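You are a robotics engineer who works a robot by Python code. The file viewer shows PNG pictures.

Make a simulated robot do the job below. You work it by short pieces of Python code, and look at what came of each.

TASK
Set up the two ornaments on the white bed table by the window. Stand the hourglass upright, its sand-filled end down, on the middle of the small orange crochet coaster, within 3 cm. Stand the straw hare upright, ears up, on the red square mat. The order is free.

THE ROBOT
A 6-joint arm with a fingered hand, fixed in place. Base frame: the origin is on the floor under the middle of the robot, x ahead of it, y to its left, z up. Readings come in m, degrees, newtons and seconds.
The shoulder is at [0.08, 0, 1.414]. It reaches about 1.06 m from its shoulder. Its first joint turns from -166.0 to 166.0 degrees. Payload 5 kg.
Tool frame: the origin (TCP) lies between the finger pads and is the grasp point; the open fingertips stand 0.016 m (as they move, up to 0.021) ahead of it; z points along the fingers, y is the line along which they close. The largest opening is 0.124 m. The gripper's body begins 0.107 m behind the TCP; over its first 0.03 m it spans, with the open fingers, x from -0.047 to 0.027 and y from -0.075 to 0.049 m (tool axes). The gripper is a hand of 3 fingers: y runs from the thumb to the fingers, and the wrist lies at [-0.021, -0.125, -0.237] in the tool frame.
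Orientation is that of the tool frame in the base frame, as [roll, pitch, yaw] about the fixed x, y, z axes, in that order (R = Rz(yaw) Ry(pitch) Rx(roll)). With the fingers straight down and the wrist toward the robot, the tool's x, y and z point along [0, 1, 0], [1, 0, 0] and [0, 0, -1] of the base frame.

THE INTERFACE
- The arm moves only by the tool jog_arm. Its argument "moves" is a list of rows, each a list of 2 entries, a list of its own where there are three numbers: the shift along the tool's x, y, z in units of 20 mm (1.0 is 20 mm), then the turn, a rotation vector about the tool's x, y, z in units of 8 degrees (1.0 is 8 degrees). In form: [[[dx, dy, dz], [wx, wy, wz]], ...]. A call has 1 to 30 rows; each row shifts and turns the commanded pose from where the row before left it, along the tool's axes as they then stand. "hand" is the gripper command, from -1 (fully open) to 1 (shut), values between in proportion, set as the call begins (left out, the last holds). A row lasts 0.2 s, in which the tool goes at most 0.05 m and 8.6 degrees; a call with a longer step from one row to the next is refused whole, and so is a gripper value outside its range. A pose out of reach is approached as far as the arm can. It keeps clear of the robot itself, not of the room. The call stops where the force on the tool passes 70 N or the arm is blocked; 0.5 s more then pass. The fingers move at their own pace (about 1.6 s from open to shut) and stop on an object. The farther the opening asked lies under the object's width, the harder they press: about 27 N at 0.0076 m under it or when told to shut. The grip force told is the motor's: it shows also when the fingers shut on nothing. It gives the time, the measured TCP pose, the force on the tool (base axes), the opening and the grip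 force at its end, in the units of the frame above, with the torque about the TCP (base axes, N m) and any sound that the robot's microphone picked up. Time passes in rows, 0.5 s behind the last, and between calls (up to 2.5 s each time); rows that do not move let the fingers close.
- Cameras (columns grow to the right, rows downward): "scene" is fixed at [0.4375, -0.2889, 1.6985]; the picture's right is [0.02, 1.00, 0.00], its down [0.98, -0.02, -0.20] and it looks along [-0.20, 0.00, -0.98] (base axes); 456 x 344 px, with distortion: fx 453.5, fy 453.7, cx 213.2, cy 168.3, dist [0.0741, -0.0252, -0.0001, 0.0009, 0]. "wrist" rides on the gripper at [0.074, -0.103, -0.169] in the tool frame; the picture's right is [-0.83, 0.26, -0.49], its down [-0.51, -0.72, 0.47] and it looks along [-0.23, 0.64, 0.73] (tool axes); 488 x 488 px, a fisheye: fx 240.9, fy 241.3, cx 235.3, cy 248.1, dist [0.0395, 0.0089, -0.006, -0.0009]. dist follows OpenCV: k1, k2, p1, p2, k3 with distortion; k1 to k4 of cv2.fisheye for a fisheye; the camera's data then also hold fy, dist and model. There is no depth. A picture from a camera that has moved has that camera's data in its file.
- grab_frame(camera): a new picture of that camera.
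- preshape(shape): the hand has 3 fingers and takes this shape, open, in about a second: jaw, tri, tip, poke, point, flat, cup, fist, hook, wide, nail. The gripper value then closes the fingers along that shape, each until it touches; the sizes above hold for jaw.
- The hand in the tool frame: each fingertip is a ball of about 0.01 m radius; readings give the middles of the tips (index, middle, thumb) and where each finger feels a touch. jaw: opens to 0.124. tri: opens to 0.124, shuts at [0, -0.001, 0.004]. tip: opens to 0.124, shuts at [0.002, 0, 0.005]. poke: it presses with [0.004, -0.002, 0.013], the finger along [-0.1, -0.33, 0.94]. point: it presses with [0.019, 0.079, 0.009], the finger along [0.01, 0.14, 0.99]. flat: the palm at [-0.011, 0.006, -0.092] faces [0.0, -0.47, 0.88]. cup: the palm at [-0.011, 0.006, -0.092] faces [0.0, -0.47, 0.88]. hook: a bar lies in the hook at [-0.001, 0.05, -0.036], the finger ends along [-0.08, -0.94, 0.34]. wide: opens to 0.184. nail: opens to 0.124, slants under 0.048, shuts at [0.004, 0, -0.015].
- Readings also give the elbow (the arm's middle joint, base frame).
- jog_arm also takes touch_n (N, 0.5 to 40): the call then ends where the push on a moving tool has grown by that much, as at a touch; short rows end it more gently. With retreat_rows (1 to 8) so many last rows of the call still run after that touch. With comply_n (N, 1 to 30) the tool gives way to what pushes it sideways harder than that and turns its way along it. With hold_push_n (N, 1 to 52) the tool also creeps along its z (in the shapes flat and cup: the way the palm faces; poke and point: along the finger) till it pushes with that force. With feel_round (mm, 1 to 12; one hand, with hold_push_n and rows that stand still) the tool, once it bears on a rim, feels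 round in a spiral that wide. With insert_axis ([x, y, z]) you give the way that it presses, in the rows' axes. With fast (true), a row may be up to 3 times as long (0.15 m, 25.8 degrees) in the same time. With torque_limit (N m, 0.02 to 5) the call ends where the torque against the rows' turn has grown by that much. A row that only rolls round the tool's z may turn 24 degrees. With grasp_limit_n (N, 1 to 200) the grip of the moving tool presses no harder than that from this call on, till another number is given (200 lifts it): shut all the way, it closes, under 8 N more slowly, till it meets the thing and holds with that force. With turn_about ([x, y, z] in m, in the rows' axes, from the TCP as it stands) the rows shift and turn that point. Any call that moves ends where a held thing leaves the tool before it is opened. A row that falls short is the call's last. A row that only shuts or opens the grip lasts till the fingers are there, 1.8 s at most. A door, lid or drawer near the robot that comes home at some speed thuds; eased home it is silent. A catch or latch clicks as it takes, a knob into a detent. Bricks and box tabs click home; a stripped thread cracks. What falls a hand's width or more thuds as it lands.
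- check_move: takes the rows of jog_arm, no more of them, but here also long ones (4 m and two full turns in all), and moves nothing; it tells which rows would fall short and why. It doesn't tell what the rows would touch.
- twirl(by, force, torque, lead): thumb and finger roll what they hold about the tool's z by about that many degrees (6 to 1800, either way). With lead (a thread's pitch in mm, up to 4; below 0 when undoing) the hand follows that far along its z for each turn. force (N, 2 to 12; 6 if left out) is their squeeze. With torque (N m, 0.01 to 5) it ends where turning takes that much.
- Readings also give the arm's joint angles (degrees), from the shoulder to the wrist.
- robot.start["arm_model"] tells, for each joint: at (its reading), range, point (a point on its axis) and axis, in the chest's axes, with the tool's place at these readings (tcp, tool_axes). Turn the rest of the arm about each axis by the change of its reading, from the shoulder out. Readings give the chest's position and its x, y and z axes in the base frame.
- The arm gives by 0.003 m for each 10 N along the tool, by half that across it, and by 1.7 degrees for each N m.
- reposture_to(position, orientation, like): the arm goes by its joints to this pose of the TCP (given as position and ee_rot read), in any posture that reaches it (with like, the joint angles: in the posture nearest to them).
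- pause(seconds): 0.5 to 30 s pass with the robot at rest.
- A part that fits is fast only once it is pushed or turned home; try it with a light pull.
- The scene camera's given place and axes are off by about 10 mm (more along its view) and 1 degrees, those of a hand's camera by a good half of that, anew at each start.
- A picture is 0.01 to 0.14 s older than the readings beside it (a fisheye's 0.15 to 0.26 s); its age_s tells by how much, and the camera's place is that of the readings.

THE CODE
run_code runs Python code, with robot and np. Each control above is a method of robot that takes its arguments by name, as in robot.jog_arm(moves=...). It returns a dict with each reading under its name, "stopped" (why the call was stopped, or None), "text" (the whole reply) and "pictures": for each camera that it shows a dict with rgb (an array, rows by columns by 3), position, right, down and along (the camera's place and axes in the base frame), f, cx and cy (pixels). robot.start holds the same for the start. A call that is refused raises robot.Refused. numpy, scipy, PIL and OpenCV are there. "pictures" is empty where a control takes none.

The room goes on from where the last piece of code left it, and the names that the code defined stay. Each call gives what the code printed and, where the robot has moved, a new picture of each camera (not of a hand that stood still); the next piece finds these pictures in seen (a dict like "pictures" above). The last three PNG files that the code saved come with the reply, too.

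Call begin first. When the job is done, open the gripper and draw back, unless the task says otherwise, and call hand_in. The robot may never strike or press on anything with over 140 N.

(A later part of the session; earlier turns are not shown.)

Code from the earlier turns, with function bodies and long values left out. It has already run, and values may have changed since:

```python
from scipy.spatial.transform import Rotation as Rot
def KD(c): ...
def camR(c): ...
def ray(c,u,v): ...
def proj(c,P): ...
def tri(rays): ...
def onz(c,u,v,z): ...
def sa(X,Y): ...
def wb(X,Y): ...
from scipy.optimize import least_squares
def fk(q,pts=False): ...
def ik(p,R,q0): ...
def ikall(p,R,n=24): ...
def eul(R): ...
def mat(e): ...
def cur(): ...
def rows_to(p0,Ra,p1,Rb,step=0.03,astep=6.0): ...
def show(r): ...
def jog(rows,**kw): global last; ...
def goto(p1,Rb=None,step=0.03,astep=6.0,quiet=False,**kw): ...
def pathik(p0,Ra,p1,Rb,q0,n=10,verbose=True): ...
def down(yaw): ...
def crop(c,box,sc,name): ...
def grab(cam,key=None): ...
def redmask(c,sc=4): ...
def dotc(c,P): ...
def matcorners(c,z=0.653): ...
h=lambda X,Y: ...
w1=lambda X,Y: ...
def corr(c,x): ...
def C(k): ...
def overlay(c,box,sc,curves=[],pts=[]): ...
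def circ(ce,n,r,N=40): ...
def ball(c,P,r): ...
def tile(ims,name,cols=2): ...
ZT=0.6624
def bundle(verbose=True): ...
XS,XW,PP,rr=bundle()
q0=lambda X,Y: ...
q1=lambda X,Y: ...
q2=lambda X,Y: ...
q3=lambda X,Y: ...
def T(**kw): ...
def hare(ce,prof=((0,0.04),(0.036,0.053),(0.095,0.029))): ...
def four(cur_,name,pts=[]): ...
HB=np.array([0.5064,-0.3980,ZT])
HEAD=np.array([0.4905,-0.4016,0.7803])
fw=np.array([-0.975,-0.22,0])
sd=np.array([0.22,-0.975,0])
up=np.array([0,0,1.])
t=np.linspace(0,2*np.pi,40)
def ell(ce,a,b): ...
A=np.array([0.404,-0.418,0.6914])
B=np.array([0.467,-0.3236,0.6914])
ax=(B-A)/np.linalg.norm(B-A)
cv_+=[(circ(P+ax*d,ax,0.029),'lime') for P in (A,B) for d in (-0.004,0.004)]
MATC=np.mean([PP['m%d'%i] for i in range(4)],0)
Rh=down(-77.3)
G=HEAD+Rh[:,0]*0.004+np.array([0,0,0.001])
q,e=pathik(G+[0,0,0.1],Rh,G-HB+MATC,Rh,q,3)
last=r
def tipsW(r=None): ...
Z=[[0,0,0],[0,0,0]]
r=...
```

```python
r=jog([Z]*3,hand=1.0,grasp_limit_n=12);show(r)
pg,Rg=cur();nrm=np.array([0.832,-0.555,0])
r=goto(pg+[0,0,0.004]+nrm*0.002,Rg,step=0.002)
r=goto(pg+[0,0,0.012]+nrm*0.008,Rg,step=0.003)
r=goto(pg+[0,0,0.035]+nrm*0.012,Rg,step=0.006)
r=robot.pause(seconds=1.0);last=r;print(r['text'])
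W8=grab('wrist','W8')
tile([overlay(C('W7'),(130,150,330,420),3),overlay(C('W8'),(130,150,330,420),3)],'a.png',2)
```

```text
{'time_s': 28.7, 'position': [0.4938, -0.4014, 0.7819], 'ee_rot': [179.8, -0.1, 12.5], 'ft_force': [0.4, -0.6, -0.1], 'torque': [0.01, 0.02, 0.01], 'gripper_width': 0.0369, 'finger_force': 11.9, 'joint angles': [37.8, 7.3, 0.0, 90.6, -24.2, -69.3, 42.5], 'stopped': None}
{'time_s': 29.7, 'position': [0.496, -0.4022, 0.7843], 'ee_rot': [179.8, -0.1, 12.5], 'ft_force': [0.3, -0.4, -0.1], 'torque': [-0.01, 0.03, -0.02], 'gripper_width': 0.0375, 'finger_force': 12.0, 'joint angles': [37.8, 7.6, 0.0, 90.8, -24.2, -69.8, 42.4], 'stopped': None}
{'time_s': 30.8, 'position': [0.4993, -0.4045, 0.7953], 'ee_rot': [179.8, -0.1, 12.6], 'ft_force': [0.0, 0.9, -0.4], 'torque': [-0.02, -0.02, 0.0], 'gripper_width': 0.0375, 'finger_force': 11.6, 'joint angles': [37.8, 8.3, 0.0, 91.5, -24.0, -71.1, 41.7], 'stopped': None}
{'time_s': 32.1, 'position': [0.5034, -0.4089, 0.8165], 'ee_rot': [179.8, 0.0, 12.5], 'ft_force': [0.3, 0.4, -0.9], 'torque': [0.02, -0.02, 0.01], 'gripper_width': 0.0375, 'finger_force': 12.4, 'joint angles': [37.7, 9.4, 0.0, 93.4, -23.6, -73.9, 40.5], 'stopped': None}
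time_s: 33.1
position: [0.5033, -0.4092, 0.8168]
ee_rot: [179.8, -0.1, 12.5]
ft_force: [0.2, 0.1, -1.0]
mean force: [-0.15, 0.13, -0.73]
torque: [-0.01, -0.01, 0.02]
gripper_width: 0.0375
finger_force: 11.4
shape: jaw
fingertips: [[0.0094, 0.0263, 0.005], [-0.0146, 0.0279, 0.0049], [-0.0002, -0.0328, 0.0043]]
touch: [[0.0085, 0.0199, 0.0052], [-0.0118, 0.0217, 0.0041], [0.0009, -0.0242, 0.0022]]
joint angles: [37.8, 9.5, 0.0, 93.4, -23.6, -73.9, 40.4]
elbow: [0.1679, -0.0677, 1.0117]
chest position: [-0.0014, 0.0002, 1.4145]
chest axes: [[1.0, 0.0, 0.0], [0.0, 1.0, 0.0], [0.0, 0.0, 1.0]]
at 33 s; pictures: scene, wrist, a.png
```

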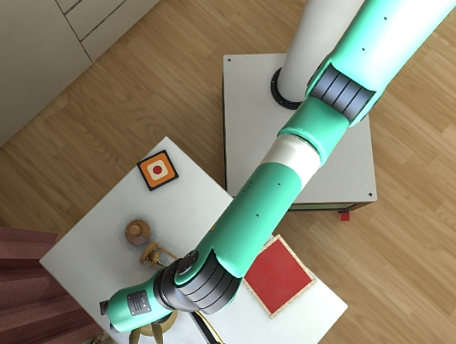

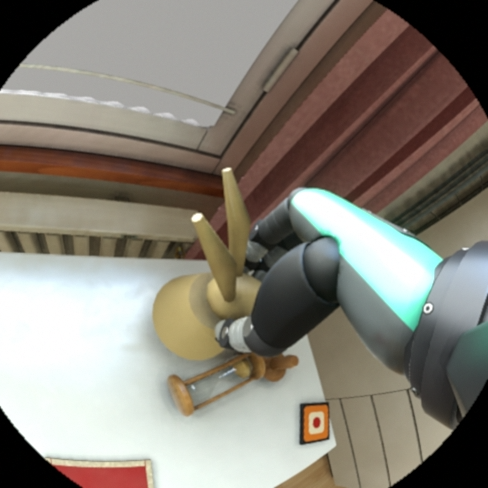

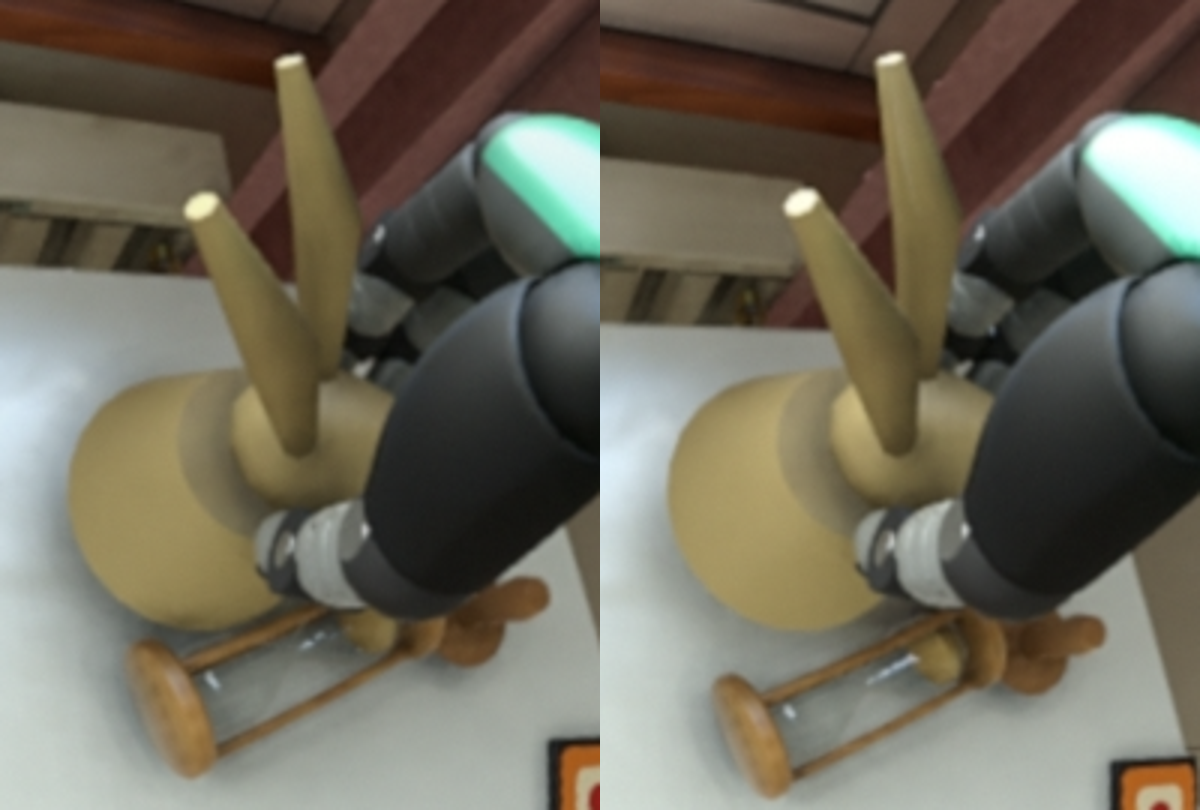

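```python
off=pg-HB
tgt=np.r_[MATC[:2],ZT+0.004]+off
r=goto(pg+[0,0,0.09]+nrm*0.012,Rg,step=0.012)
r=goto(np.r_[tgt[:2],pg[2]+0.09],Rg,step=0.018)
r=goto(tgt+[0,0,0.018],Rg,step=0.012)
r=robot.pause(seconds=1.0);last=r;print(r['text'])
W9=grab('wrist','W9');S9=grab('scene','S9')
msq=[(np.array([PP['m%d'%(i%4)] for i in range(5)]),'cyan')]
tile([overlay(C('W9'),(80,150,340,450),3,msq+hare(cur()[0]-off,((0,0.038),(0.034,0.0505)))),overlay(C('S9'),(110,200,340,344),4,msq+[c for c in cv_ if c[1]=='lime'])],'a.png',2)
```

```text
{'time_s': 34.5, 'position': [0.5047, -0.4082, 0.8721], 'ee_rot': [179.8, -0.1, 12.6], 'ft_force': [0.3, 0.1, -0.7], 'torque': [0.02, 0.02, 0.01], 'gripper_width': 0.0375, 'finger_force': 11.5, 'joint angles': [37.6, 10.8, 0.0, 100.2, -22.9, -81.4, 37.2], 'stopped': None}
{'time_s': 37.9, 'position': [0.4471, -0.1467, 0.8711], 'ee_rot': [179.6, -0.3, 12.5], 'ft_force': [-0.2, 0.0, -0.4], 'torque': [0.05, -0.01, 0.0], 'gripper_width': 0.0377, 'finger_force': 11.5, 'joint angles': [5.2, -10.2, 0.0, 123.6, -35.7, -98.3, 62.2], 'stopped': None}
{'time_s': 39.4, 'position': [0.4452, -0.1479, 0.8037], 'ee_rot': [-179.8, 0.1, 12.6], 'ft_force': [-0.2, 0.2, -0.6], 'torque': [-0.01, -0.01, -0.01], 'gripper_width': 0.0372, 'finger_force': 11.8, 'joint angles': [5.7, -12.1, 0.0, 114.8, -34.7, -89.6, 67.8], 'stopped': None}
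time_s: 40.4
position: [0.4451, -0.1478, 0.804]
ee_rot: [-179.8, 0.0, 12.5]
ft_force: [1.3, -0.1, -0.7]
mean force: [0.12, -0.35, -0.66]
torque: [0.0, 0.03, 0.01]
gripper_width: 0.0372
finger_force: 11.7
shape: jaw
fingertips: [[0.0077, 0.0268, 0.0054], [-0.0146, 0.0279, 0.0049], [0.0006, -0.0314, 0.0036]]
touch: [[0.0071, 0.0205, 0.0049], [-0.0118, 0.0224, 0.0029], [0.001, -0.0254, 0.002]]
joint angles: [5.7, -12.1, 0.0, 114.9, -34.7, -89.6, 67.9]
elbow: [0.0353, 0.0035, 1.0013]
chest position: [-0.0014, 0.0003, 1.4145]
chest axes: [[1.0, 0.0, 0.0], [0.0, 1.0, 0.0], [0.0, 0.0, 1.0]]
at 40 s; pictures: scene, wrist, a.png
```

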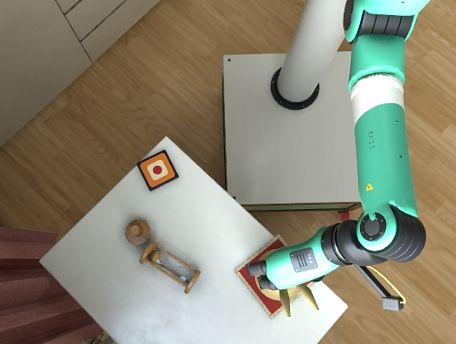

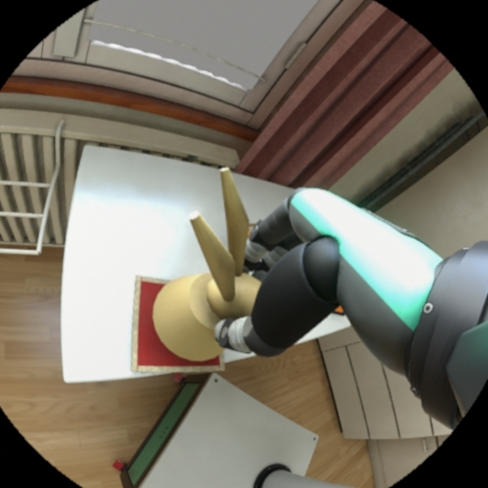

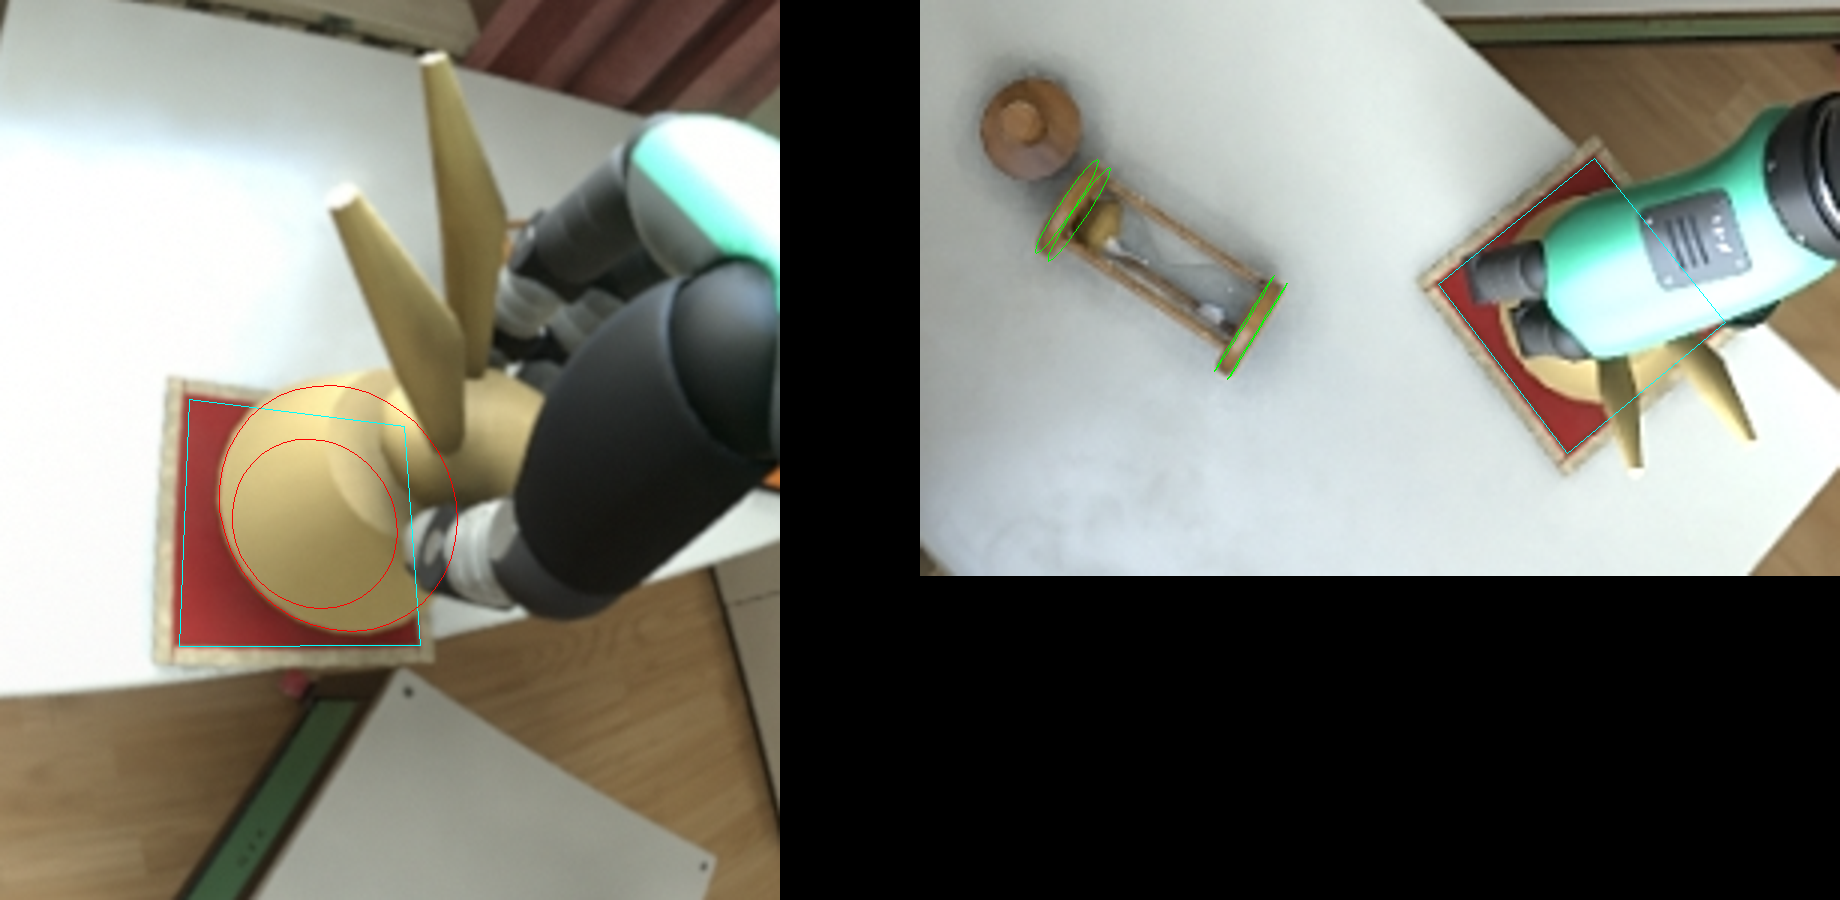

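```python
r=goto(tgt+[0,0,-0.008],Rg,step=0.0015,touch_n=2.0)
r=robot.pause(seconds=1.0);last=r;print(r['text'])
```

```text
{'time_s': 43.9, 'position': [0.4462, -0.1486, 0.7853], 'ee_rot': [-179.9, 0.0, 12.5], 'ft_force': [0.3, -0.3, 1.0], 'torque': [-0.05, 0.0, -0.01], 'gripper_width': 0.0371, 'finger_force': 12.1, 'joint angles': [5.6, -12.2, 0.0, 112.1, -34.8, -87.2, 69.6], 'stopped': "stopped in row 15: the force on the tool changed by as much as was asked; the commanded pose now lies on the row's line, as far along as the tool got"}
time_s: 44.9
position: [0.4463, -0.1486, 0.7853]
ee_rot: [-179.9, 0.0, 12.5]
ft_force: [0.0, -1.0, 0.8]
mean force: [-0.16, -0.15, 0.84]
torque: [0.01, 0.01, -0.02]
gripper_width: 0.0371
finger_force: 11.9
shape: jaw
fingertips: [[0.0077, 0.0268, 0.0054], [-0.0146, 0.0279, 0.0049], [0.0006, -0.0314, 0.0036]]
touch: [[0.0065, 0.0204, 0.0051], [-0.0115, 0.0221, 0.0033], [0.001, -0.0253, 0.0017]]
joint angles: [5.6, -12.2, 0.0, 112.1, -34.8, -87.2, 69.6]
elbow: [0.0274, 0.0034, 0.9993]
chest position: [-0.0014, 0.0003, 1.4145]
chest axes: [[1.0, 0.0, 0.0], [0.0, 1.0, 0.0], [0.0, 0.0, 1.0]]
at 45 s; pictures: scene, wrist
```

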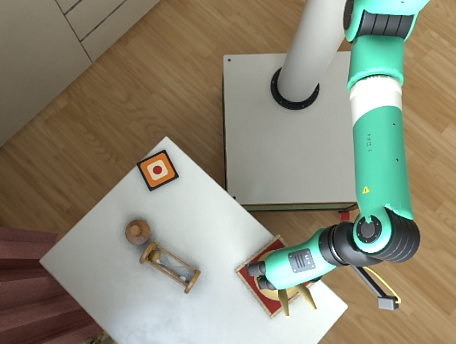

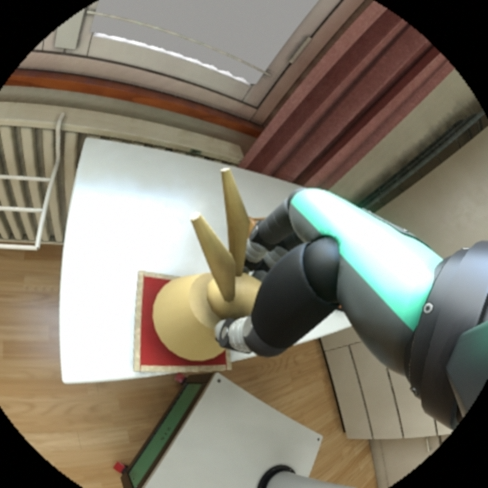

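```python
r=jog([Z]*3,hand=0.2);show(r)
r=jog([Z]*4,hand=-0.4);show(r)
ph,_=cur()
r=goto(ph+[0,0,0.05],Rg,step=0.008)
r=goto(ph+[-0.02,-0.005,0.125],Rg,step=0.02)
r=robot.pause(seconds=0.5);last=r
W10=grab('wrist','W10')
r=goto((0.40,-0.33,0.88),down(-45))
r=robot.pause(seconds=0.5);last=r
W11=grab('wrist','W11');S11=grab('scene','S11')
HB2=np.r_[(ph-off)[:2],ZT+0.004]
tile([overlay(C('W10'),(80,150,340,450),3,msq+hare(HB2,((0,0.038),(0.034,0.0505)))),overlay(C('S11'),(110,200,340,344),4,msq+hare(HB2,((0,0.038),(0.034,0.0505))))],'a.png',2)
```

```text
{'time_s': 46.4, 'position': [0.4473, -0.148, 0.7861], 'ee_rot': [179.7, 0.0, 12.5], 'ft_force': [0.2, -0.1, -0.3], 'torque': [0.02, 0.03, 0.01], 'gripper_width': 0.0491, 'finger_force': 0.1, 'joint angles': [5.3, -12.2, 0.0, 111.9, -35.3, -87.2, 69.9], 'stopped': None}
{'time_s': 48.0, 'position': [0.4473, -0.148, 0.786], 'ee_rot': [179.7, 0.0, 12.5], 'ft_force': [-0.5, -0.6, -0.7], 'torque': [-0.01, 0.01, 0.0], 'gripper_width': 0.0885, 'finger_force': 0.1, 'joint angles': [5.3, -12.2, 0.0, 111.9, -35.3, -87.3, 69.9], 'stopped': None}
{'time_s': 49.8, 'position': [0.4473, -0.1488, 0.8367], 'ee_rot': [179.7, 0.0, 12.5], 'ft_force': [0.2, 0.1, 0.0], 'torque': [-0.02, -0.02, 0.0], 'gripper_width': 0.0885, 'finger_force': 0.1, 'joint angles': [5.3, -11.2, 0.0, 118.9, -35.3, -93.7, 65.4], 'stopped': None}
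{'time_s': 51.1, 'position': [0.4261, -0.1518, 0.9092], 'ee_rot': [-179.9, -0.2, 12.5], 'ft_force': [0.3, 0.5, -0.3], 'torque': [0.0, -0.02, 0.01], 'gripper_width': 0.0885, 'finger_force': 0.1, 'joint angles': [6.8, -10.7, 0.0, 130.6, -35.5, -103.0, 57.3], 'stopped': None}
{'time_s': 53.4, 'position': [0.4015, -0.3312, 0.8811], 'ee_rot': [179.9, 0.0, 45.3], 'ft_force': [-0.2, 0.5, 0.7], 'torque': [0.01, 0.04, -0.01], 'gripper_width': 0.0881, 'finger_force': 0.0, 'joint angles': [49.8, -7.1, 0.0, 122.4, 3.0, -78.4, -4.8], 'stopped': None}
at 54 s; pictures: scene, wrist, a.png
```

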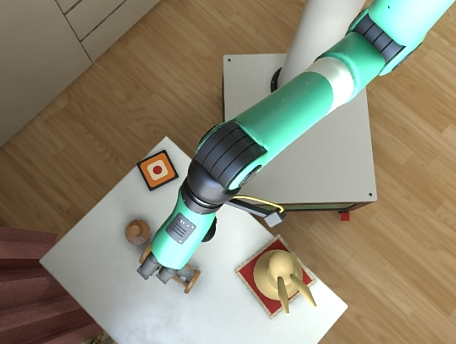

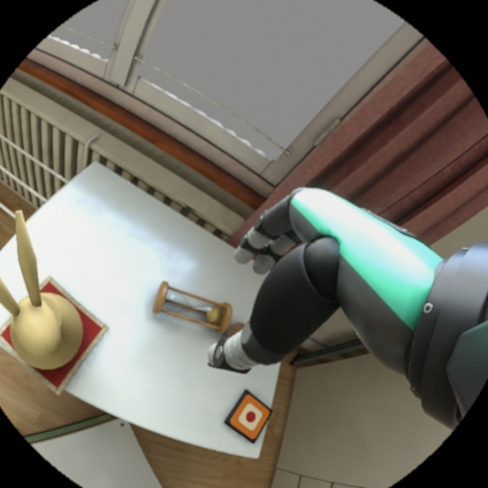

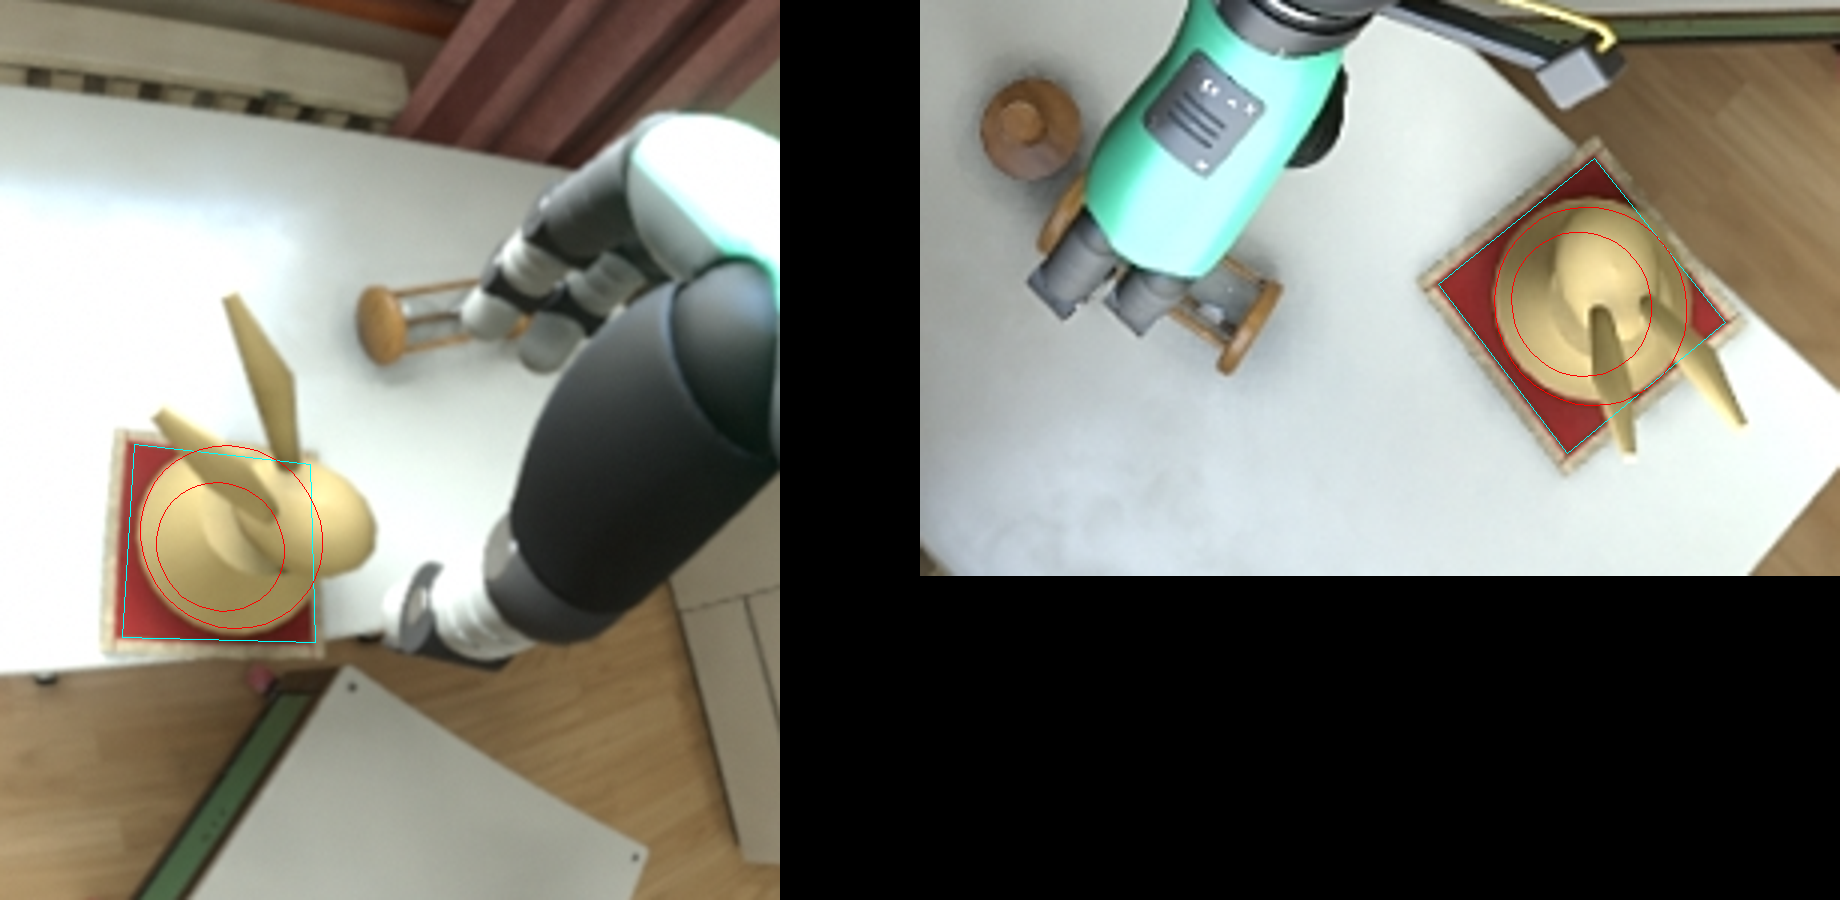

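```python
r=goto((0.40,-0.385,0.775),down(-33.7),hand=-0.6)
r=robot.pause(seconds=0.5);last=r
W12=grab('wrist','W12');S12=grab('scene','S12')
hgc=[c for c in cv_ if c[1]=='lime']
tile([overlay(C('W12'),(120,200,280,360),5,hgc),overlay(C('W11'),(135,250,255,370),6,hgc),overlay(C('S9'),(130,230,210,310),10),overlay(C('W1'),(130,170,220,260),9)],'a.png',2)
def Rgrasp(th):
    th=np.radians(th);z=-np.cos(th)*up-np.sin(th)*ax;x=np.cos(th)*ax-np.sin(th)*up;return np.array([x,np.cross(z,x),z]).T
def Rplace(th,phi):
    th=np.radians(th);d=np.array([np.cos(np.radians(phi)),np.sin(np.radians(phi)),0]);z=np.cos(th)*d-np.sin(th)*up;x=np.cos(th)*up+np.sin(th)*d;return np.array([x,np.cross(z,x),z]).T
M=(A+B)/2;CO=PP['dot']
for th in (0,15,25):
    print('th',th,'grasp',ik(M,Rgrasp(th),last['joint angles']), 'cam',M+Rgrasp(th)@[0.074,-0.103,-0.169])
    for phi in (-150,-120,-90,-60,-30,0):
        p=CO+[0,0,0.065];R=Rplace(th,phi)
        print('  phi',phi,[q.round(0).tolist() for q in ikall(p,R,8)],'wrist',(p+R@[-0.021,-0.125,-0.237]).round(2))
```

```text
{'time_s': 55.1, 'position': [0.3998, -0.3854, 0.7741], 'ee_rot': [-179.9, -0.3, 56.5], 'ft_force': [-0.6, -0.3, 0.3], 'torque': [0.02, -0.02, -0.01], 'gripper_width': 0.1015, 'finger_force': 0.1, 'joint angles': [58.6, -2.3, 0.0, 100.7, 16.6, -65.3, -27.5], 'stopped': None}
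th 0 grasp (array([ 52.9336,  -0.3541,   0.    ,  85.5025,  14.8478, -50.6703,
       -25.0907]), np.float64(4.772394598552262e-16)) cam [ 0.3909 -0.2521  0.8604]
  phi -150 [] wrist [ 0.49 -0.39  0.71]
  phi -120 [] wrist [ 0.44 -0.26  0.71]
  phi -90 [[32.0, 7.0, 0.0, 35.0, -86.0, -93.0, -132.0]] wrist [ 0.34 -0.16  0.71]
  phi -60 [[46.0, -12.0, 0.0, 56.0, -120.0, -64.0, -127.0], [-134.0, -41.0, 0.0, 56.0, 52.0, -99.0, -78.0]] wrist [ 0.21 -0.13  0.71]
  phi -30 [[91.0, -13.0, 0.0, 57.0, -32.0, 50.0, 112.0], [91.0, -13.0, 0.0, 57.0, 148.0, -50.0, -68.0]] wrist [ 0.08 -0.17  0.71]
  phi 0 [[110.0, 4.0, 0.0, 40.0, 103.0, -78.0, -48.0]] wrist [-0.02 -0.28  0.71]
th 15 grasp (array([ 44.1428,  -2.5143,   0.    ,  87.4321,  -7.5331, -45.9599,
       -12.1445]), np.float64(2.1597812839104167e-13)) cam [ 0.4138 -0.2178  0.8355]
  phi -150 [] wrist [ 0.48 -0.39  0.77]
  phi -120 [[36.0, 24.0, 0.0, 23.0, -58.0, -104.0, -139.0], [36.0, 34.0, 0.0, 2.0, -57.0, -98.0, -129.0]] wrist [ 0.44 -0.26  0.77]
  phi -90 [[32.0, -3.0, 0.0, 61.0, -77.0, -89.0, -157.0]] wrist [ 0.34 -0.17  0.77]
  phi -60 [[46.0, -19.0, 0.0, 75.0, 78.0, 52.0, 25.0], [-134.0, -51.0, 0.0, 75.0, 50.0, -93.0, -81.0], [46.0, -19.0, 0.0, 75.0, -102.0, -52.0, -155.0]] wrist [ 0.21 -0.14  0.77]
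  phi -30 [[91.0, -20.0, 0.0, 76.0, -48.0, 30.0, 120.0], [-89.0, -51.0, 0.0, 76.0, -23.0, -101.0, -109.0]] wrist [ 0.08 -0.18  0.77]
  phi 0 [[109.0, -6.0, 0.0, 64.0, 89.0, -68.0, -38.0]] wrist [-0.02 -0.28  0.77]
th 25 grasp (array([ 38.1596,  -2.9225,   0.    ,  86.175 , -24.1818, -45.0177,
        -1.6291]), np.float64(3.6994120494924235e-15)) cam [ 0.4267 -0.1984  0.8133]
  phi -150 [] wrist [ 0.47 -0.4   0.81]
  phi -120 [[37.0, 15.0, 0.0, 46.0, -56.0, -107.0, -156.0]] wrist [ 0.44 -0.27  0.81]
  phi -90 [[34.0, -6.0, 0.0, 72.0, -70.0, -87.0, -171.0]] wrist [ 0.34 -0.18  0.81]
  phi -60 [[47.0, -21.0, 0.0, 84.0, 93.0, 49.0, 3.0], [-133.0, -58.0, 0.0, 84.0, 49.0, -87.0, -85.0]] wrist [ 0.21 -0.15  0.81]
  phi -30 [[88.0, -23.0, 0.0, 86.0, -68.0, 18.0, 136.0], [-92.0, -57.0, 0.0, 86.0, -17.0, -98.0, -114.0], [88.0, -23.0, 0.0, 86.0, 112.0, -18.0, -44.0]] wrist [ 0.09 -0.18  0.81]
  phi 0 [[107.0, -10.0, 0.0, 75.0, 80.0, -62.0, -33.0]] wrist [-0.01 -0.28  0.81]
at 56 s; pictures: scene, wrist, a.png
```

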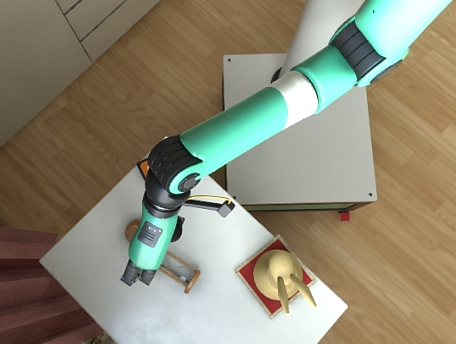

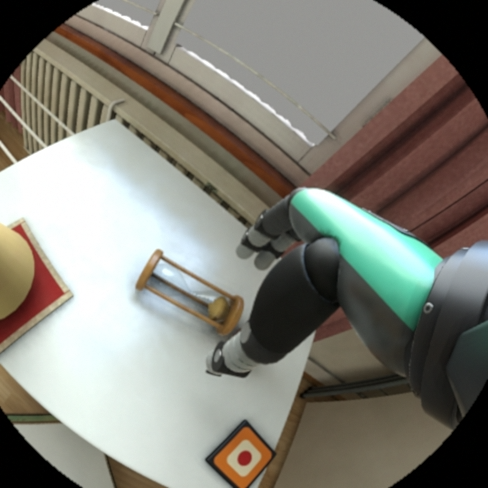

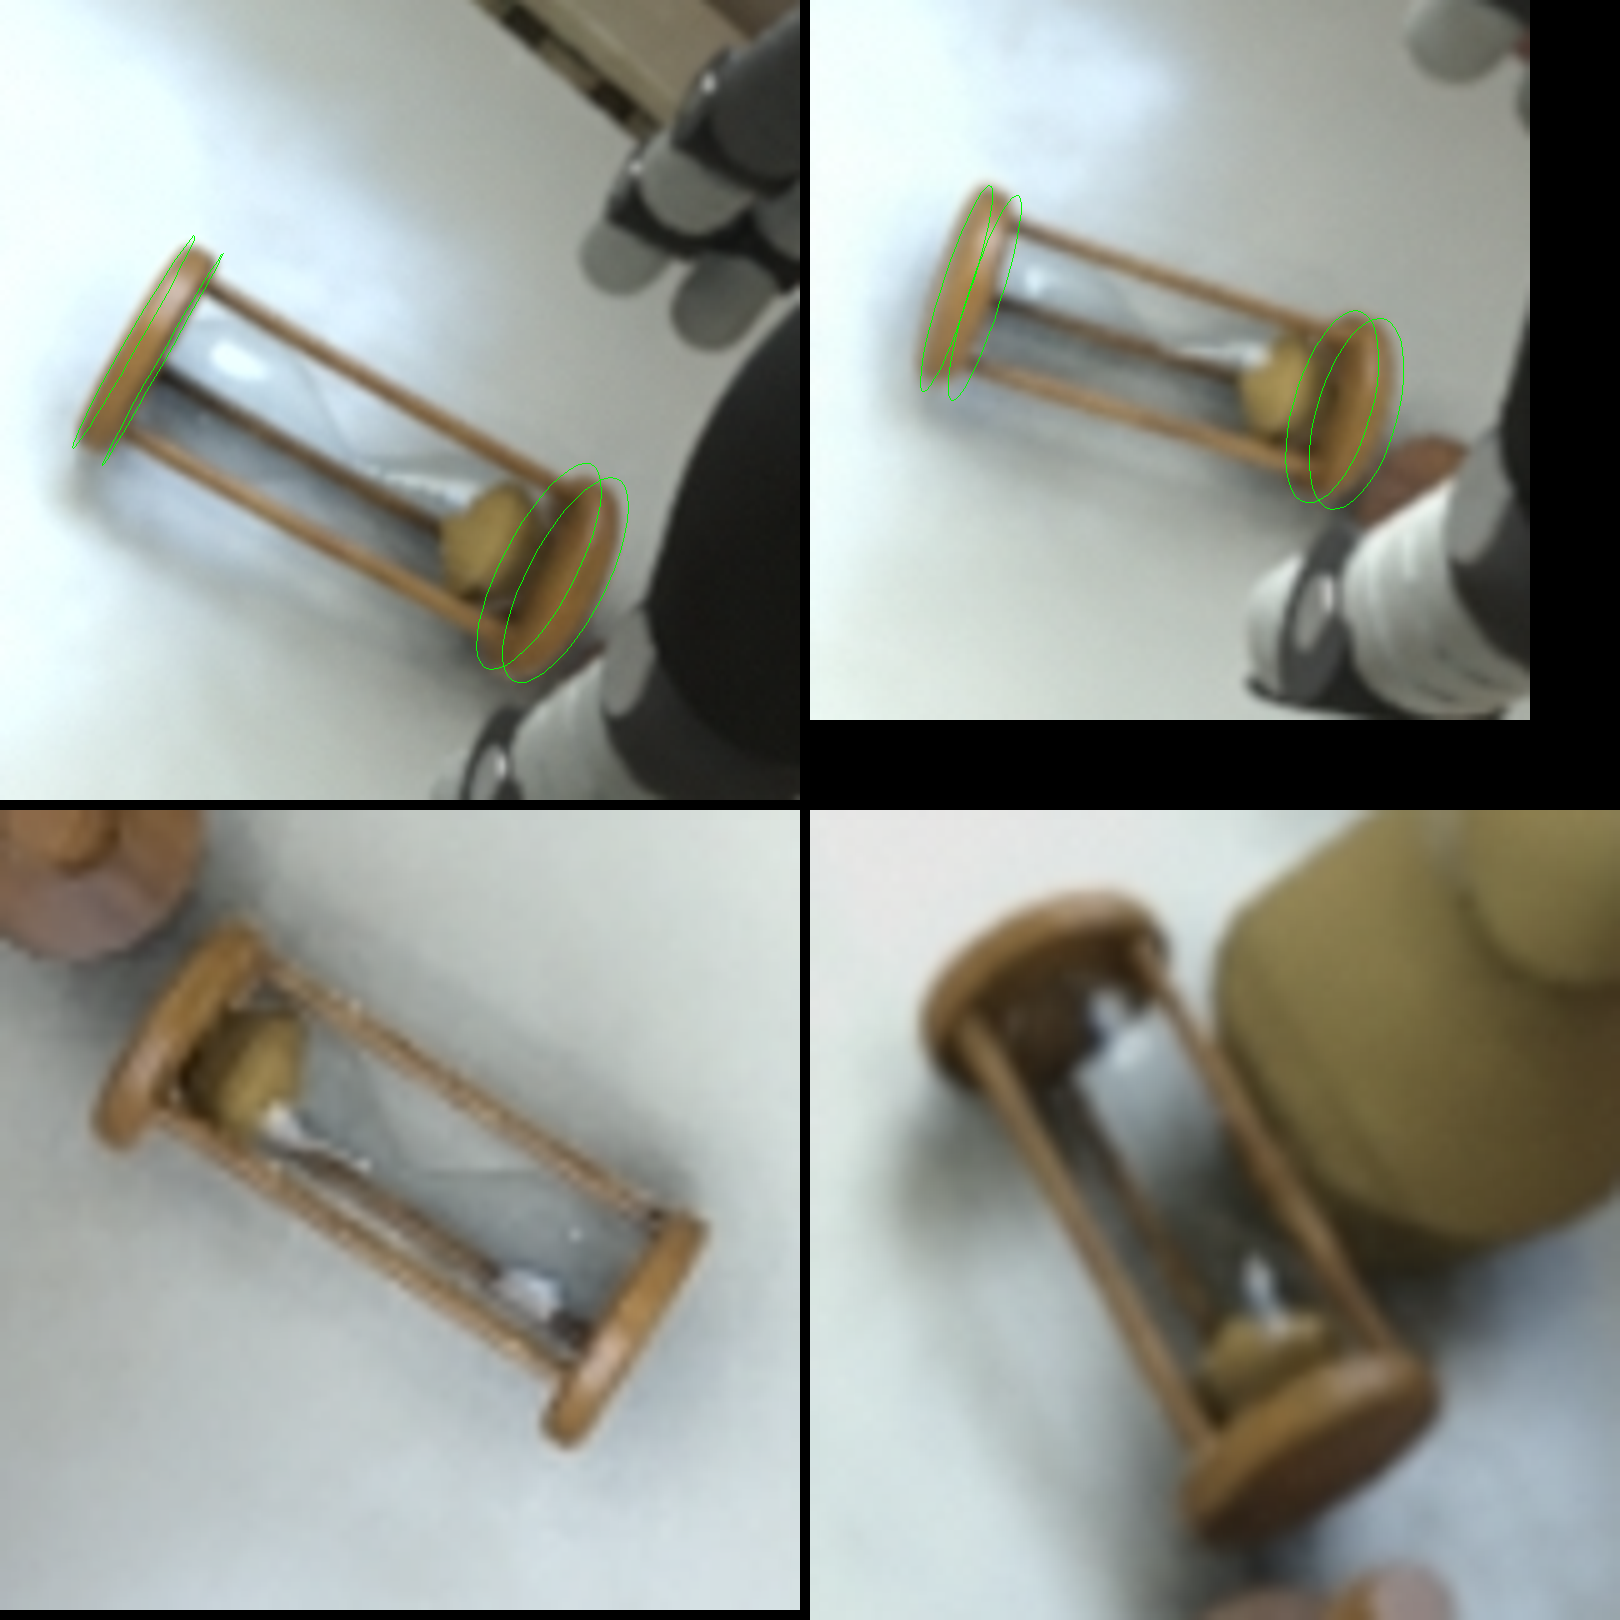

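```python
tf={'W12':lambda X,Y:(120+X/5-.5,200+Y/5-.5),'W11':lambda X,Y:(135+(X-810)/6-.5,250+Y/6-.5),'S9':lambda X,Y:(130+X/10-.5,230+(Y-810)/10-.5),'W1':lambda X,Y:(130+(X-810)/9-.5,170+(Y-810)/9-.5)}
posts={'R':{'W12':[(130,440),(490,632)],'W11':[(975,370),(1300,465)],'S9':[(290,975),(645,1205)],'W1':[(985,1045),(1200,1435)]},
'W':{'W12':[(210,292),(540,472)],'W11':[(1020,228),(1310,328)],'S9':[(175,1125),(560,1370)],'W1':[(1155,975),(1385,1345)]},
'L':{'W12':[(165,378),(435,525)],'W11':[(1000,303),(1235,375)],'S9':[(320,1170),(490,1272)],'W1':[(1075,1105),(1205,1310)]}}
def fposts(x):
    a=np.array([np.cos(x[0]),np.sin(x[0]),0]);n=np.array([a[1],-a[0],0]);res=[]
    for j,(nm,d) in enumerate(posts.items()):
        ang=x[4]+{'R':2*np.pi/3,'W':0,'L':-2*np.pi/3}[nm]
        P=M+n*(x[1]+x[3]*np.cos(ang))+up*(x[2]+x[3]*np.sin(ang))
        for k,pts in d.items():
            for uv in pts:
                o,dd=ray(C(k),*tf[k](*uv));m=np.cross(dd,a);m/=np.linalg.norm(m);res.append((P-o)@m)
    return np.array(res)
rp=least_squares(fposts,[np.radians(56.3),0,0,0.021,np.radians(40)]);x=rp.x
print(np.degrees(x[0]),x[1:4],np.degrees(x[4]),(rp.fun*1000).round(1))
print('B',tri([ray(C('W12'),*tf['W12'](148,350)),ray(C('W11'),*tf['W11'](970,285)),ray(C('S9'),*tf['S9'](626,1328)),ray(C('W1'),*tf['W1'](1046,995))]))
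print('A',tri([ray(C('W12'),*tf['W12'](552,578)),ray(C('W11'),*tf['W11'](1345,405)),ray(C('S9'),*tf['S9'](180,1037)),ray(C('W1'),*tf['W1'](1312,1450))]))
```

```text
56.702281773457436 [ 0.0002 -0.0011  0.0226] 50.22918612974203 [ 0.9  1.4 -1.1 -0.8  1.   0.6 -1.8 -0.2  1.2  0.1 -1.2  0.3 -0.5  0.2
  0.4  0.3  0.9  0.6 -0.8 -1.2 -0.9  0.4  1.  -0.7]
B (array([ 0.4679, -0.3242,  0.69  ]), [0.0004, 0.0014, 0.0006, 0.0005])
A (array([ 0.4039, -0.4189,  0.6907]), [0.0014, 0.0014, 0.0004, 0.0006])
at 56 s; pictures: none, as the robot has not moved
```

```python
A=np.array([0.404,-0.4185,0.6904]);B=np.array([0.4675,-0.324,0.6904]);M=(A+B)/2
a_=np.radians(56.4);ax=np.array([np.cos(a_),np.sin(a_),0]);nn=np.array([ax[1],-ax[0],0])
al=np.radians(20)
yv=np.cos(al)*nn+np.sin(al)*up; zv=np.sin(al)*nn-np.cos(al)*up
def Rgr(th):
    th=np.radians(th);z=np.cos(th)*zv-np.sin(th)*ax;x=np.cos(th)*ax+np.sin(th)*zv;return np.array([x,yv,z]).T
TH=12;SG=0.008
RG_=Rgr(TH);print(np.linalg.det(RG_))
PG=M+ax*SG-zv*0.0113+zv*0.001
hare2=HB2-HB
OBST=[(HEAD+hare2,0.035),(HB2+[0,0,0.04],0.052),(HB2+[0,0,0.08],0.035)]+[(np.array(b)+hare2+(np.array(e)-np.array(b))*u,0.01) for b,e in (([0.506,-0.3865,0.7974],PP['earR']),([0.5108,-0.409,0.8005],PP['earL'])) for u in (0.2,.6,1)]+[(np.array([0.358,-0.443,0.68]),0.028),(np.array([0.358,-0.443,0.72]),0.012)]
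HS=[([0.074,-0.103,-0.169],0.025),([0.085,-0.125,-0.19],0.03),([0.04,-0.12,-0.21],0.025),([-0.01,-0.01,-0.125],0.055),([-0.015,-0.06,-0.16],0.05),([-0.021,-0.125,-0.237],0.06),([0,-0.05,-0.06],0.025),([0,0.05,-0.06],0.035)]
def ontable(P): 
    e1=np.array([0.7066,0.7076]);e2=np.array([0.7076,-0.7066]);d=P[:2]-PP['tc1'][:2];u,v=d@e1,d@e2
    return np.linalg.norm([max(0,-u,u-0.555),max(0,-v,v-0.395),max(0,P[2]-ZT)])
def clear(q):
    p,R,P=fk(q,True);S=[(p+R@np.array(c),r) for c,r in HS]+[(P[5],0.06),(P[6],0.055)]+[(P[4]+(P[5]-P[4])*u,0.05) for u in (0,.3,.6)]
    return round(min(np.linalg.norm(c-o)-r-ro for c,r in S for o,ro in OBST),3), round(min(ontable(c)-r for c,r in S),3)
def chk(way,q,n=4):
    for (pa,Ra),(pb,Rb) in zip(way[:-1],way[1:]):
        rv=Rot.from_matrix(Ra.T@Rb).as_rotvec()
        for u in np.linspace(0,1,n+1)[1:]:
            q,e=ik(pa+(pb-pa)*u,Ra@Rot.from_rotvec(rv*u).as_matrix(),q);print(q.round(0),round(e,4),clear(q))
        print('-')
PHI=-72
RP=Rplace(TH,PHI)
hb_t=RG_.T@(M-ax*0.0615-PG)   # hourglass bottom in tool frame
PPL=np.r_[CO[:2],ZT+0.005]-RP@hb_t
print(PG,PPL,hb_t)
way=[cur(),(PG-zv*0.06,RG_),(PG,RG_),(PG+[0,0,0.13],RG_),(np.array([0.33,-0.39,0.84]),RG_),(PPL+[0,0,0.09],RP),(PPL,RP),(PPL-RP[:,2]*0.08+[0,0,0.01],RP)]
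chk(way,last['joint angles'])
```

```text
1.0000000000000002
[ 0.4372 -0.3626  0.7001] [ 0.2146 -0.3916  0.7369] [-0.0658  0.      0.0245]
[ 57.  -6.   0. 102.  15. -57. -27.] 0.0 (np.float64(0.102), np.float64(0.136))
[ 54. -10.   0. 103.  14. -47. -27.] 0.0 (np.float64(0.107), np.float64(0.128))
[ 52. -13.   0. 102.  11. -38. -25.] 0.0 (np.float64(0.084), np.float64(0.118))
[ 49. -16.   0. 101.   7. -28. -21.] 0.0 (np.float64(0.061), np.float64(0.107))
-
[ 48. -14.   0.  98.   7. -26. -21.] 0.0 (np.float64(0.05), np.float64(0.093))
[ 48. -13.   0.  95.   7. -24. -21.] 0.0 (np.float64(0.041), np.float64(0.079))
[ 48. -12.   0.  92.   7. -21. -21.] 0.0 (np.float64(0.032), np.float64(0.065))
[ 48. -11.   0.  88.   7. -19. -21.] 0.0 (np.float64(0.025), np.float64(0.051))
-
[ 48. -12.   0.  95.   6. -24. -20.] 0.0 (np.float64(0.039), np.float64(0.083))
[ 48. -13.   0. 100.   5. -29. -19.] 0.0 (np.float64(0.06), np.float64(0.116))
[ 48. -14.   0. 106.   4. -34. -18.] 0.0 (np.float64(0.085), np.float64(0.148))
[ 48. -14.   0. 111.   4. -39. -18.] 0.0 (np.float64(0.113), np.float64(0.181))
-
[ 52. -15.   0. 113.  10. -40. -25.] 0.0 (np.float64(0.129), np.float64(0.183))
[ 57. -17.   0. 114.  16. -41. -32.] 0.0 (np.float64(0.148), np.float64(0.186))
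[ 63. -18.   0. 115.  22. -43. -40.] 0.0 (np.float64(0.153), np.float64(0.188))
[ 68. -18.   0. 116.  28. -46. -47.] 0.0 (np.float64(0.151), np.float64(0.191))
-
[ 72. -26.   0. 111.  53. -18. -47.] 0.0 (np.float64(0.162), np.float64(0.168))
[ 63. -29.   0. 102.  43.  14.  -8.] 0.0 (np.float64(0.155), np.float64(0.151))
[ 45. -27.   0.  95.  75.  48.  -6.] 0.0 (np.float64(0.15), np.float64(0.146))
[ 47. -25.   0.  95.  90.  55.  10.] 0.0418 (np.float64(0.149), np.float64(0.134))
-
[ 47. -23.   0.  91.  88.  55.  13.] 0.0419 (np.float64(0.142), np.float64(0.114))
[ 47. -22.   0.  86.  86.  55.  17.] 0.0422 (np.float64(0.138), np.float64(0.093))
[ 47. -20.   0.  82.  85.  55.  20.] 0.0429 (np.float64(0.136), np.float64(0.073))
[ 47. -19.   0.  77.  83.  55.  24.] 0.0438 (np.float64(0.136), np.float64(0.054))
-
[ 46. -21.   0.  80.  83.  55.  24.] 0.0487 (np.float64(0.148), np.float64(0.064))
[ 46. -24.   0.  83.  84.  55.  23.] 0.0539 (np.float64(0.162), np.float64(0.076))
[ 45. -27.   0.  86.  84.  55.  23.] 0.0596 (np.float64(0.176), np.float64(0.089))
[ 44. -30.   0.  88.  84.  55.  24.] 0.0656 (np.float64(0.192), np.float64(0.103))
-
at 56 s; pictures: none, as the robot has not moved
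```

```python
qL,e=ik(PG+[0,0,0.13],RG_,[48,-14,0,111,4,-39,-18])
for PHI in (-66,-72,-78,-84):
    RP=Rplace(TH,PHI);PPL=np.r_[CO[:2],ZT+0.005]-RP@hb_t
    qP,e=ik(PPL+[0,0,0.09],RP,[40,-15,0,80,-90,-65,-155]);q2_,e2=ik(PPL,RP,qP);q3_,e3=ik(PPL-RP[:,2]*0.08+[0,0,0.01],RP,q2_)
    print(PHI,qP.round(0),round(e,4),clear(qP),q2_.round(0),round(e2,4),clear(q2_),q3_.round(0),round(e3,4),clear(q3_))
PHI=-72;RP=Rplace(TH,PHI);PPL=np.r_[CO[:2],ZT+0.005]-RP@hb_t
qP,e=ik(PPL+[0,0,0.09],RP,[40,-15,0,80,-90,-65,-155])
for u in np.linspace(0,1,11):
    q=qL+(qP-qL)*u;p,R=fk(q);print(q.round(0),p,(p+R@hb_t).round(3),clear(q),fk(q,True)[2][3].round(2))
```

```text
-66 [  39.  -24.    0.   94.  -89.  -63. -169.] 0.0 (np.float64(0.13), np.float64(0.133)) [  39.  -17.    0.   73.  -97.  -63. -153.] 0.0 (np.float64(0.119), np.float64(0.049)) [  24.  -27.    0.   84.  -87.  -76. -155.] 0.0 (np.float64(0.167), np.float64(0.098))
-72 [  35.  -21.    0.   92.  -86.  -72. -170.] 0.0 (np.float64(0.103), np.float64(0.131)) [  35.  -14.    0.   70.  -91.  -72. -155.] 0.0 (np.float64(0.09), np.float64(0.046)) [  19.  -23.    0.   82.  -81.  -86. -156.] 0.0 (np.float64(0.133), np.float64(0.094))
-78 [  33.  -18.    0.   90.  -83.  -81. -170.] 0.0 (np.float64(0.076), np.float64(0.129)) [  33.  -11.    0.   68.  -86.  -79. -155.] 0.0 (np.float64(0.062), np.float64(0.042)) [  17.  -19.    0.   79.  -77.  -93. -156.] 0.0 (np.float64(0.099), np.float64(0.091))
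-84 [  31.  -14.    0.   87.  -81.  -88. -170.] 0.0 (np.float64(0.051), np.float64(0.128)) [  31.   -7.    0.   64.  -82.  -85. -155.] 0.0 (np.float64(0.034), np.float64(0.04)) [  16.  -15.    0.   76.  -74.  -99. -156.] 0.0 (np.float64(0.064), np.float64(0.089))
[ 48. -14.   0. 111.   4. -39. -18.] [ 0.4372 -0.3626  0.8301] [ 0.402 -0.422  0.82 ] (np.float64(0.113), np.float64(0.181)) [0.04 0.04 1.  ]
[ 46. -14.   0. 109.  -5. -43. -33.] [ 0.3946 -0.3679  0.7945] [ 0.369 -0.432  0.807] (np.float64(0.095), np.float64(0.152)) [0.03 0.05 1.  ]
[ 45. -15.   0. 107. -14. -46. -48.] [ 0.3512 -0.3753  0.7728] [ 0.345 -0.44   0.801] (np.float64(0.096), np.float64(0.109)) [0.03 0.05 1.  ]
[ 44. -16.   0. 105. -23. -49. -63.] [ 0.3112 -0.3838  0.7639] [ 0.327 -0.443  0.798] (np.float64(0.07), np.float64(0.072)) [0.02 0.05 1.  ]
[ 43. -17.   0. 103. -32. -52. -79.] [ 0.2778 -0.3919  0.7651] [ 0.316 -0.443  0.795] (np.float64(0.065), np.float64(0.048)) [0.02 0.06 1.01]
[ 41. -17.   0. 101. -41. -56. -94.] [ 0.2523 -0.3986  0.7731] [ 0.308 -0.439  0.789] (np.float64(0.078), np.float64(0.036)) [0.01 0.06 1.01]
[  40.  -18.    0.  100.  -50.  -59. -109.] [ 0.235  -0.4028  0.7847] [ 0.299 -0.432  0.78 ] (np.float64(0.105), np.float64(0.039)) [0.01 0.06 1.01]
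[  39.  -19.    0.   98.  -59.  -62. -124.] [ 0.2247 -0.4042  0.797 ] [ 0.286 -0.424  0.769] (np.float64(0.107), np.float64(0.054)) [0.   0.06 1.01]
[  38.  -20.    0.   96.  -68.  -66. -140.] [ 0.2192 -0.4026  0.8084] [ 0.268 -0.416  0.76 ] (np.float64(0.103), np.float64(0.078)) [-0.    0.06  1.01]
[  36.  -20.    0.   94.  -77.  -69. -155.] [ 0.2165 -0.3983  0.8182] [ 0.245 -0.408  0.755] (np.float64(0.101), np.float64(0.109)) [-0.01  0.06  1.01]
[  35.  -21.    0.   92.  -86.  -72. -170.] [ 0.2146 -0.3916  0.8269] [ 0.218 -0.401  0.757] (np.float64(0.103), np.float64(0.131)) [-0.01  0.07  1.01]
at 56 s; pictures: none, as the robot has not moved
```

```python
r=goto(PG-zv*0.06,RG_,step=0.015,astep=4,hand=-0.15)
r=goto(PG-zv*0.03,RG_,step=0.008,touch_n=3)
r=robot.pause(seconds=0.5);last=r;print(r['text'])
W13=grab('wrist','W13');S13=grab('scene','S13')
def hgcurves(M_,ax_,n_):
    u_=np.cross(n_,ax_)
    cs=[(circ(M_+ax_*d,ax_,0.028),'lime') for d in (-0.061,-0.053,0.053,0.061)]
    for a in (50,170,-70):
        o=0.0226*(np.cos(np.radians(a))*n_+np.sin(np.radians(a))*u_);cs.append((M_+o+np.outer(np.linspace(-.053,.053,8),ax_),'red'))
    return cs
hgc=hgcurves(M,ax,nn)
tile([overlay(C('W13'),(130,220,310,400),5,hgc+[(ball(C('W13'),t_,0.01),'yellow') for t_ in tipsW()]),overlay(C('S13'),(120,210,230,320),8,hgc+[(ball(C('S13'),t_,0.01),'yellow') for t_ in tipsW()])],'a.png',2)
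```

```text
{'time_s': 57.1, 'position': [0.42, -0.3497, 0.7568], 'ee_rot': [159.4, 11.6, 52.4], 'ft_force': [0.2, 0.5, 0.6], 'torque': [-0.02, -0.01, 0.01], 'gripper_width': 0.0703, 'finger_force': 0.1, 'joint angles': [48.7, -15.8, 0.0, 101.5, 7.0, -27.7, -21.8], 'stopped': None}
{'time_s': 58.8, 'position': [0.43, -0.3571, 0.7276], 'ee_rot': [159.7, 11.0, 52.0], 'ft_force': [0.1, 0.6, -0.3], 'torque': [0.01, -0.02, 0.0], 'gripper_width': 0.0705, 'finger_force': 0.0, 'joint angles': [48.1, -13.4, 0.0, 95.1, 6.5, -24.0, -20.6], 'stopped': None}
time_s: 59.3
position: [0.4304, -0.3573, 0.7279]
ee_rot: [159.7, 11.0, 52.0]
ft_force: [-0.3, 0.2, -0.6]
mean force: [-0.05, -0.06, 0.02]
torque: [0.02, 0.03, 0.0]
gripper_width: 0.0705
finger_force: 0.0
shape: jaw
fingertips: [[0.0083, 0.0457, 0.0052], [-0.016, 0.0452, 0.005], [-0.0003, -0.0462, 0.005]]
joint angles: [48.1, -13.3, 0.0, 95.1, 6.4, -24.0, -20.5]
elbow: [0.0422, 0.0411, 1.0018]
chest position: [-0.0014, 0.0003, 1.4145]
chest axes: [[1.0, 0.0, 0.0], [0.0, 1.0, 0.0], [0.0, 0.0, 1.0]]
at 59 s; pictures: scene, wrist, a.png
```

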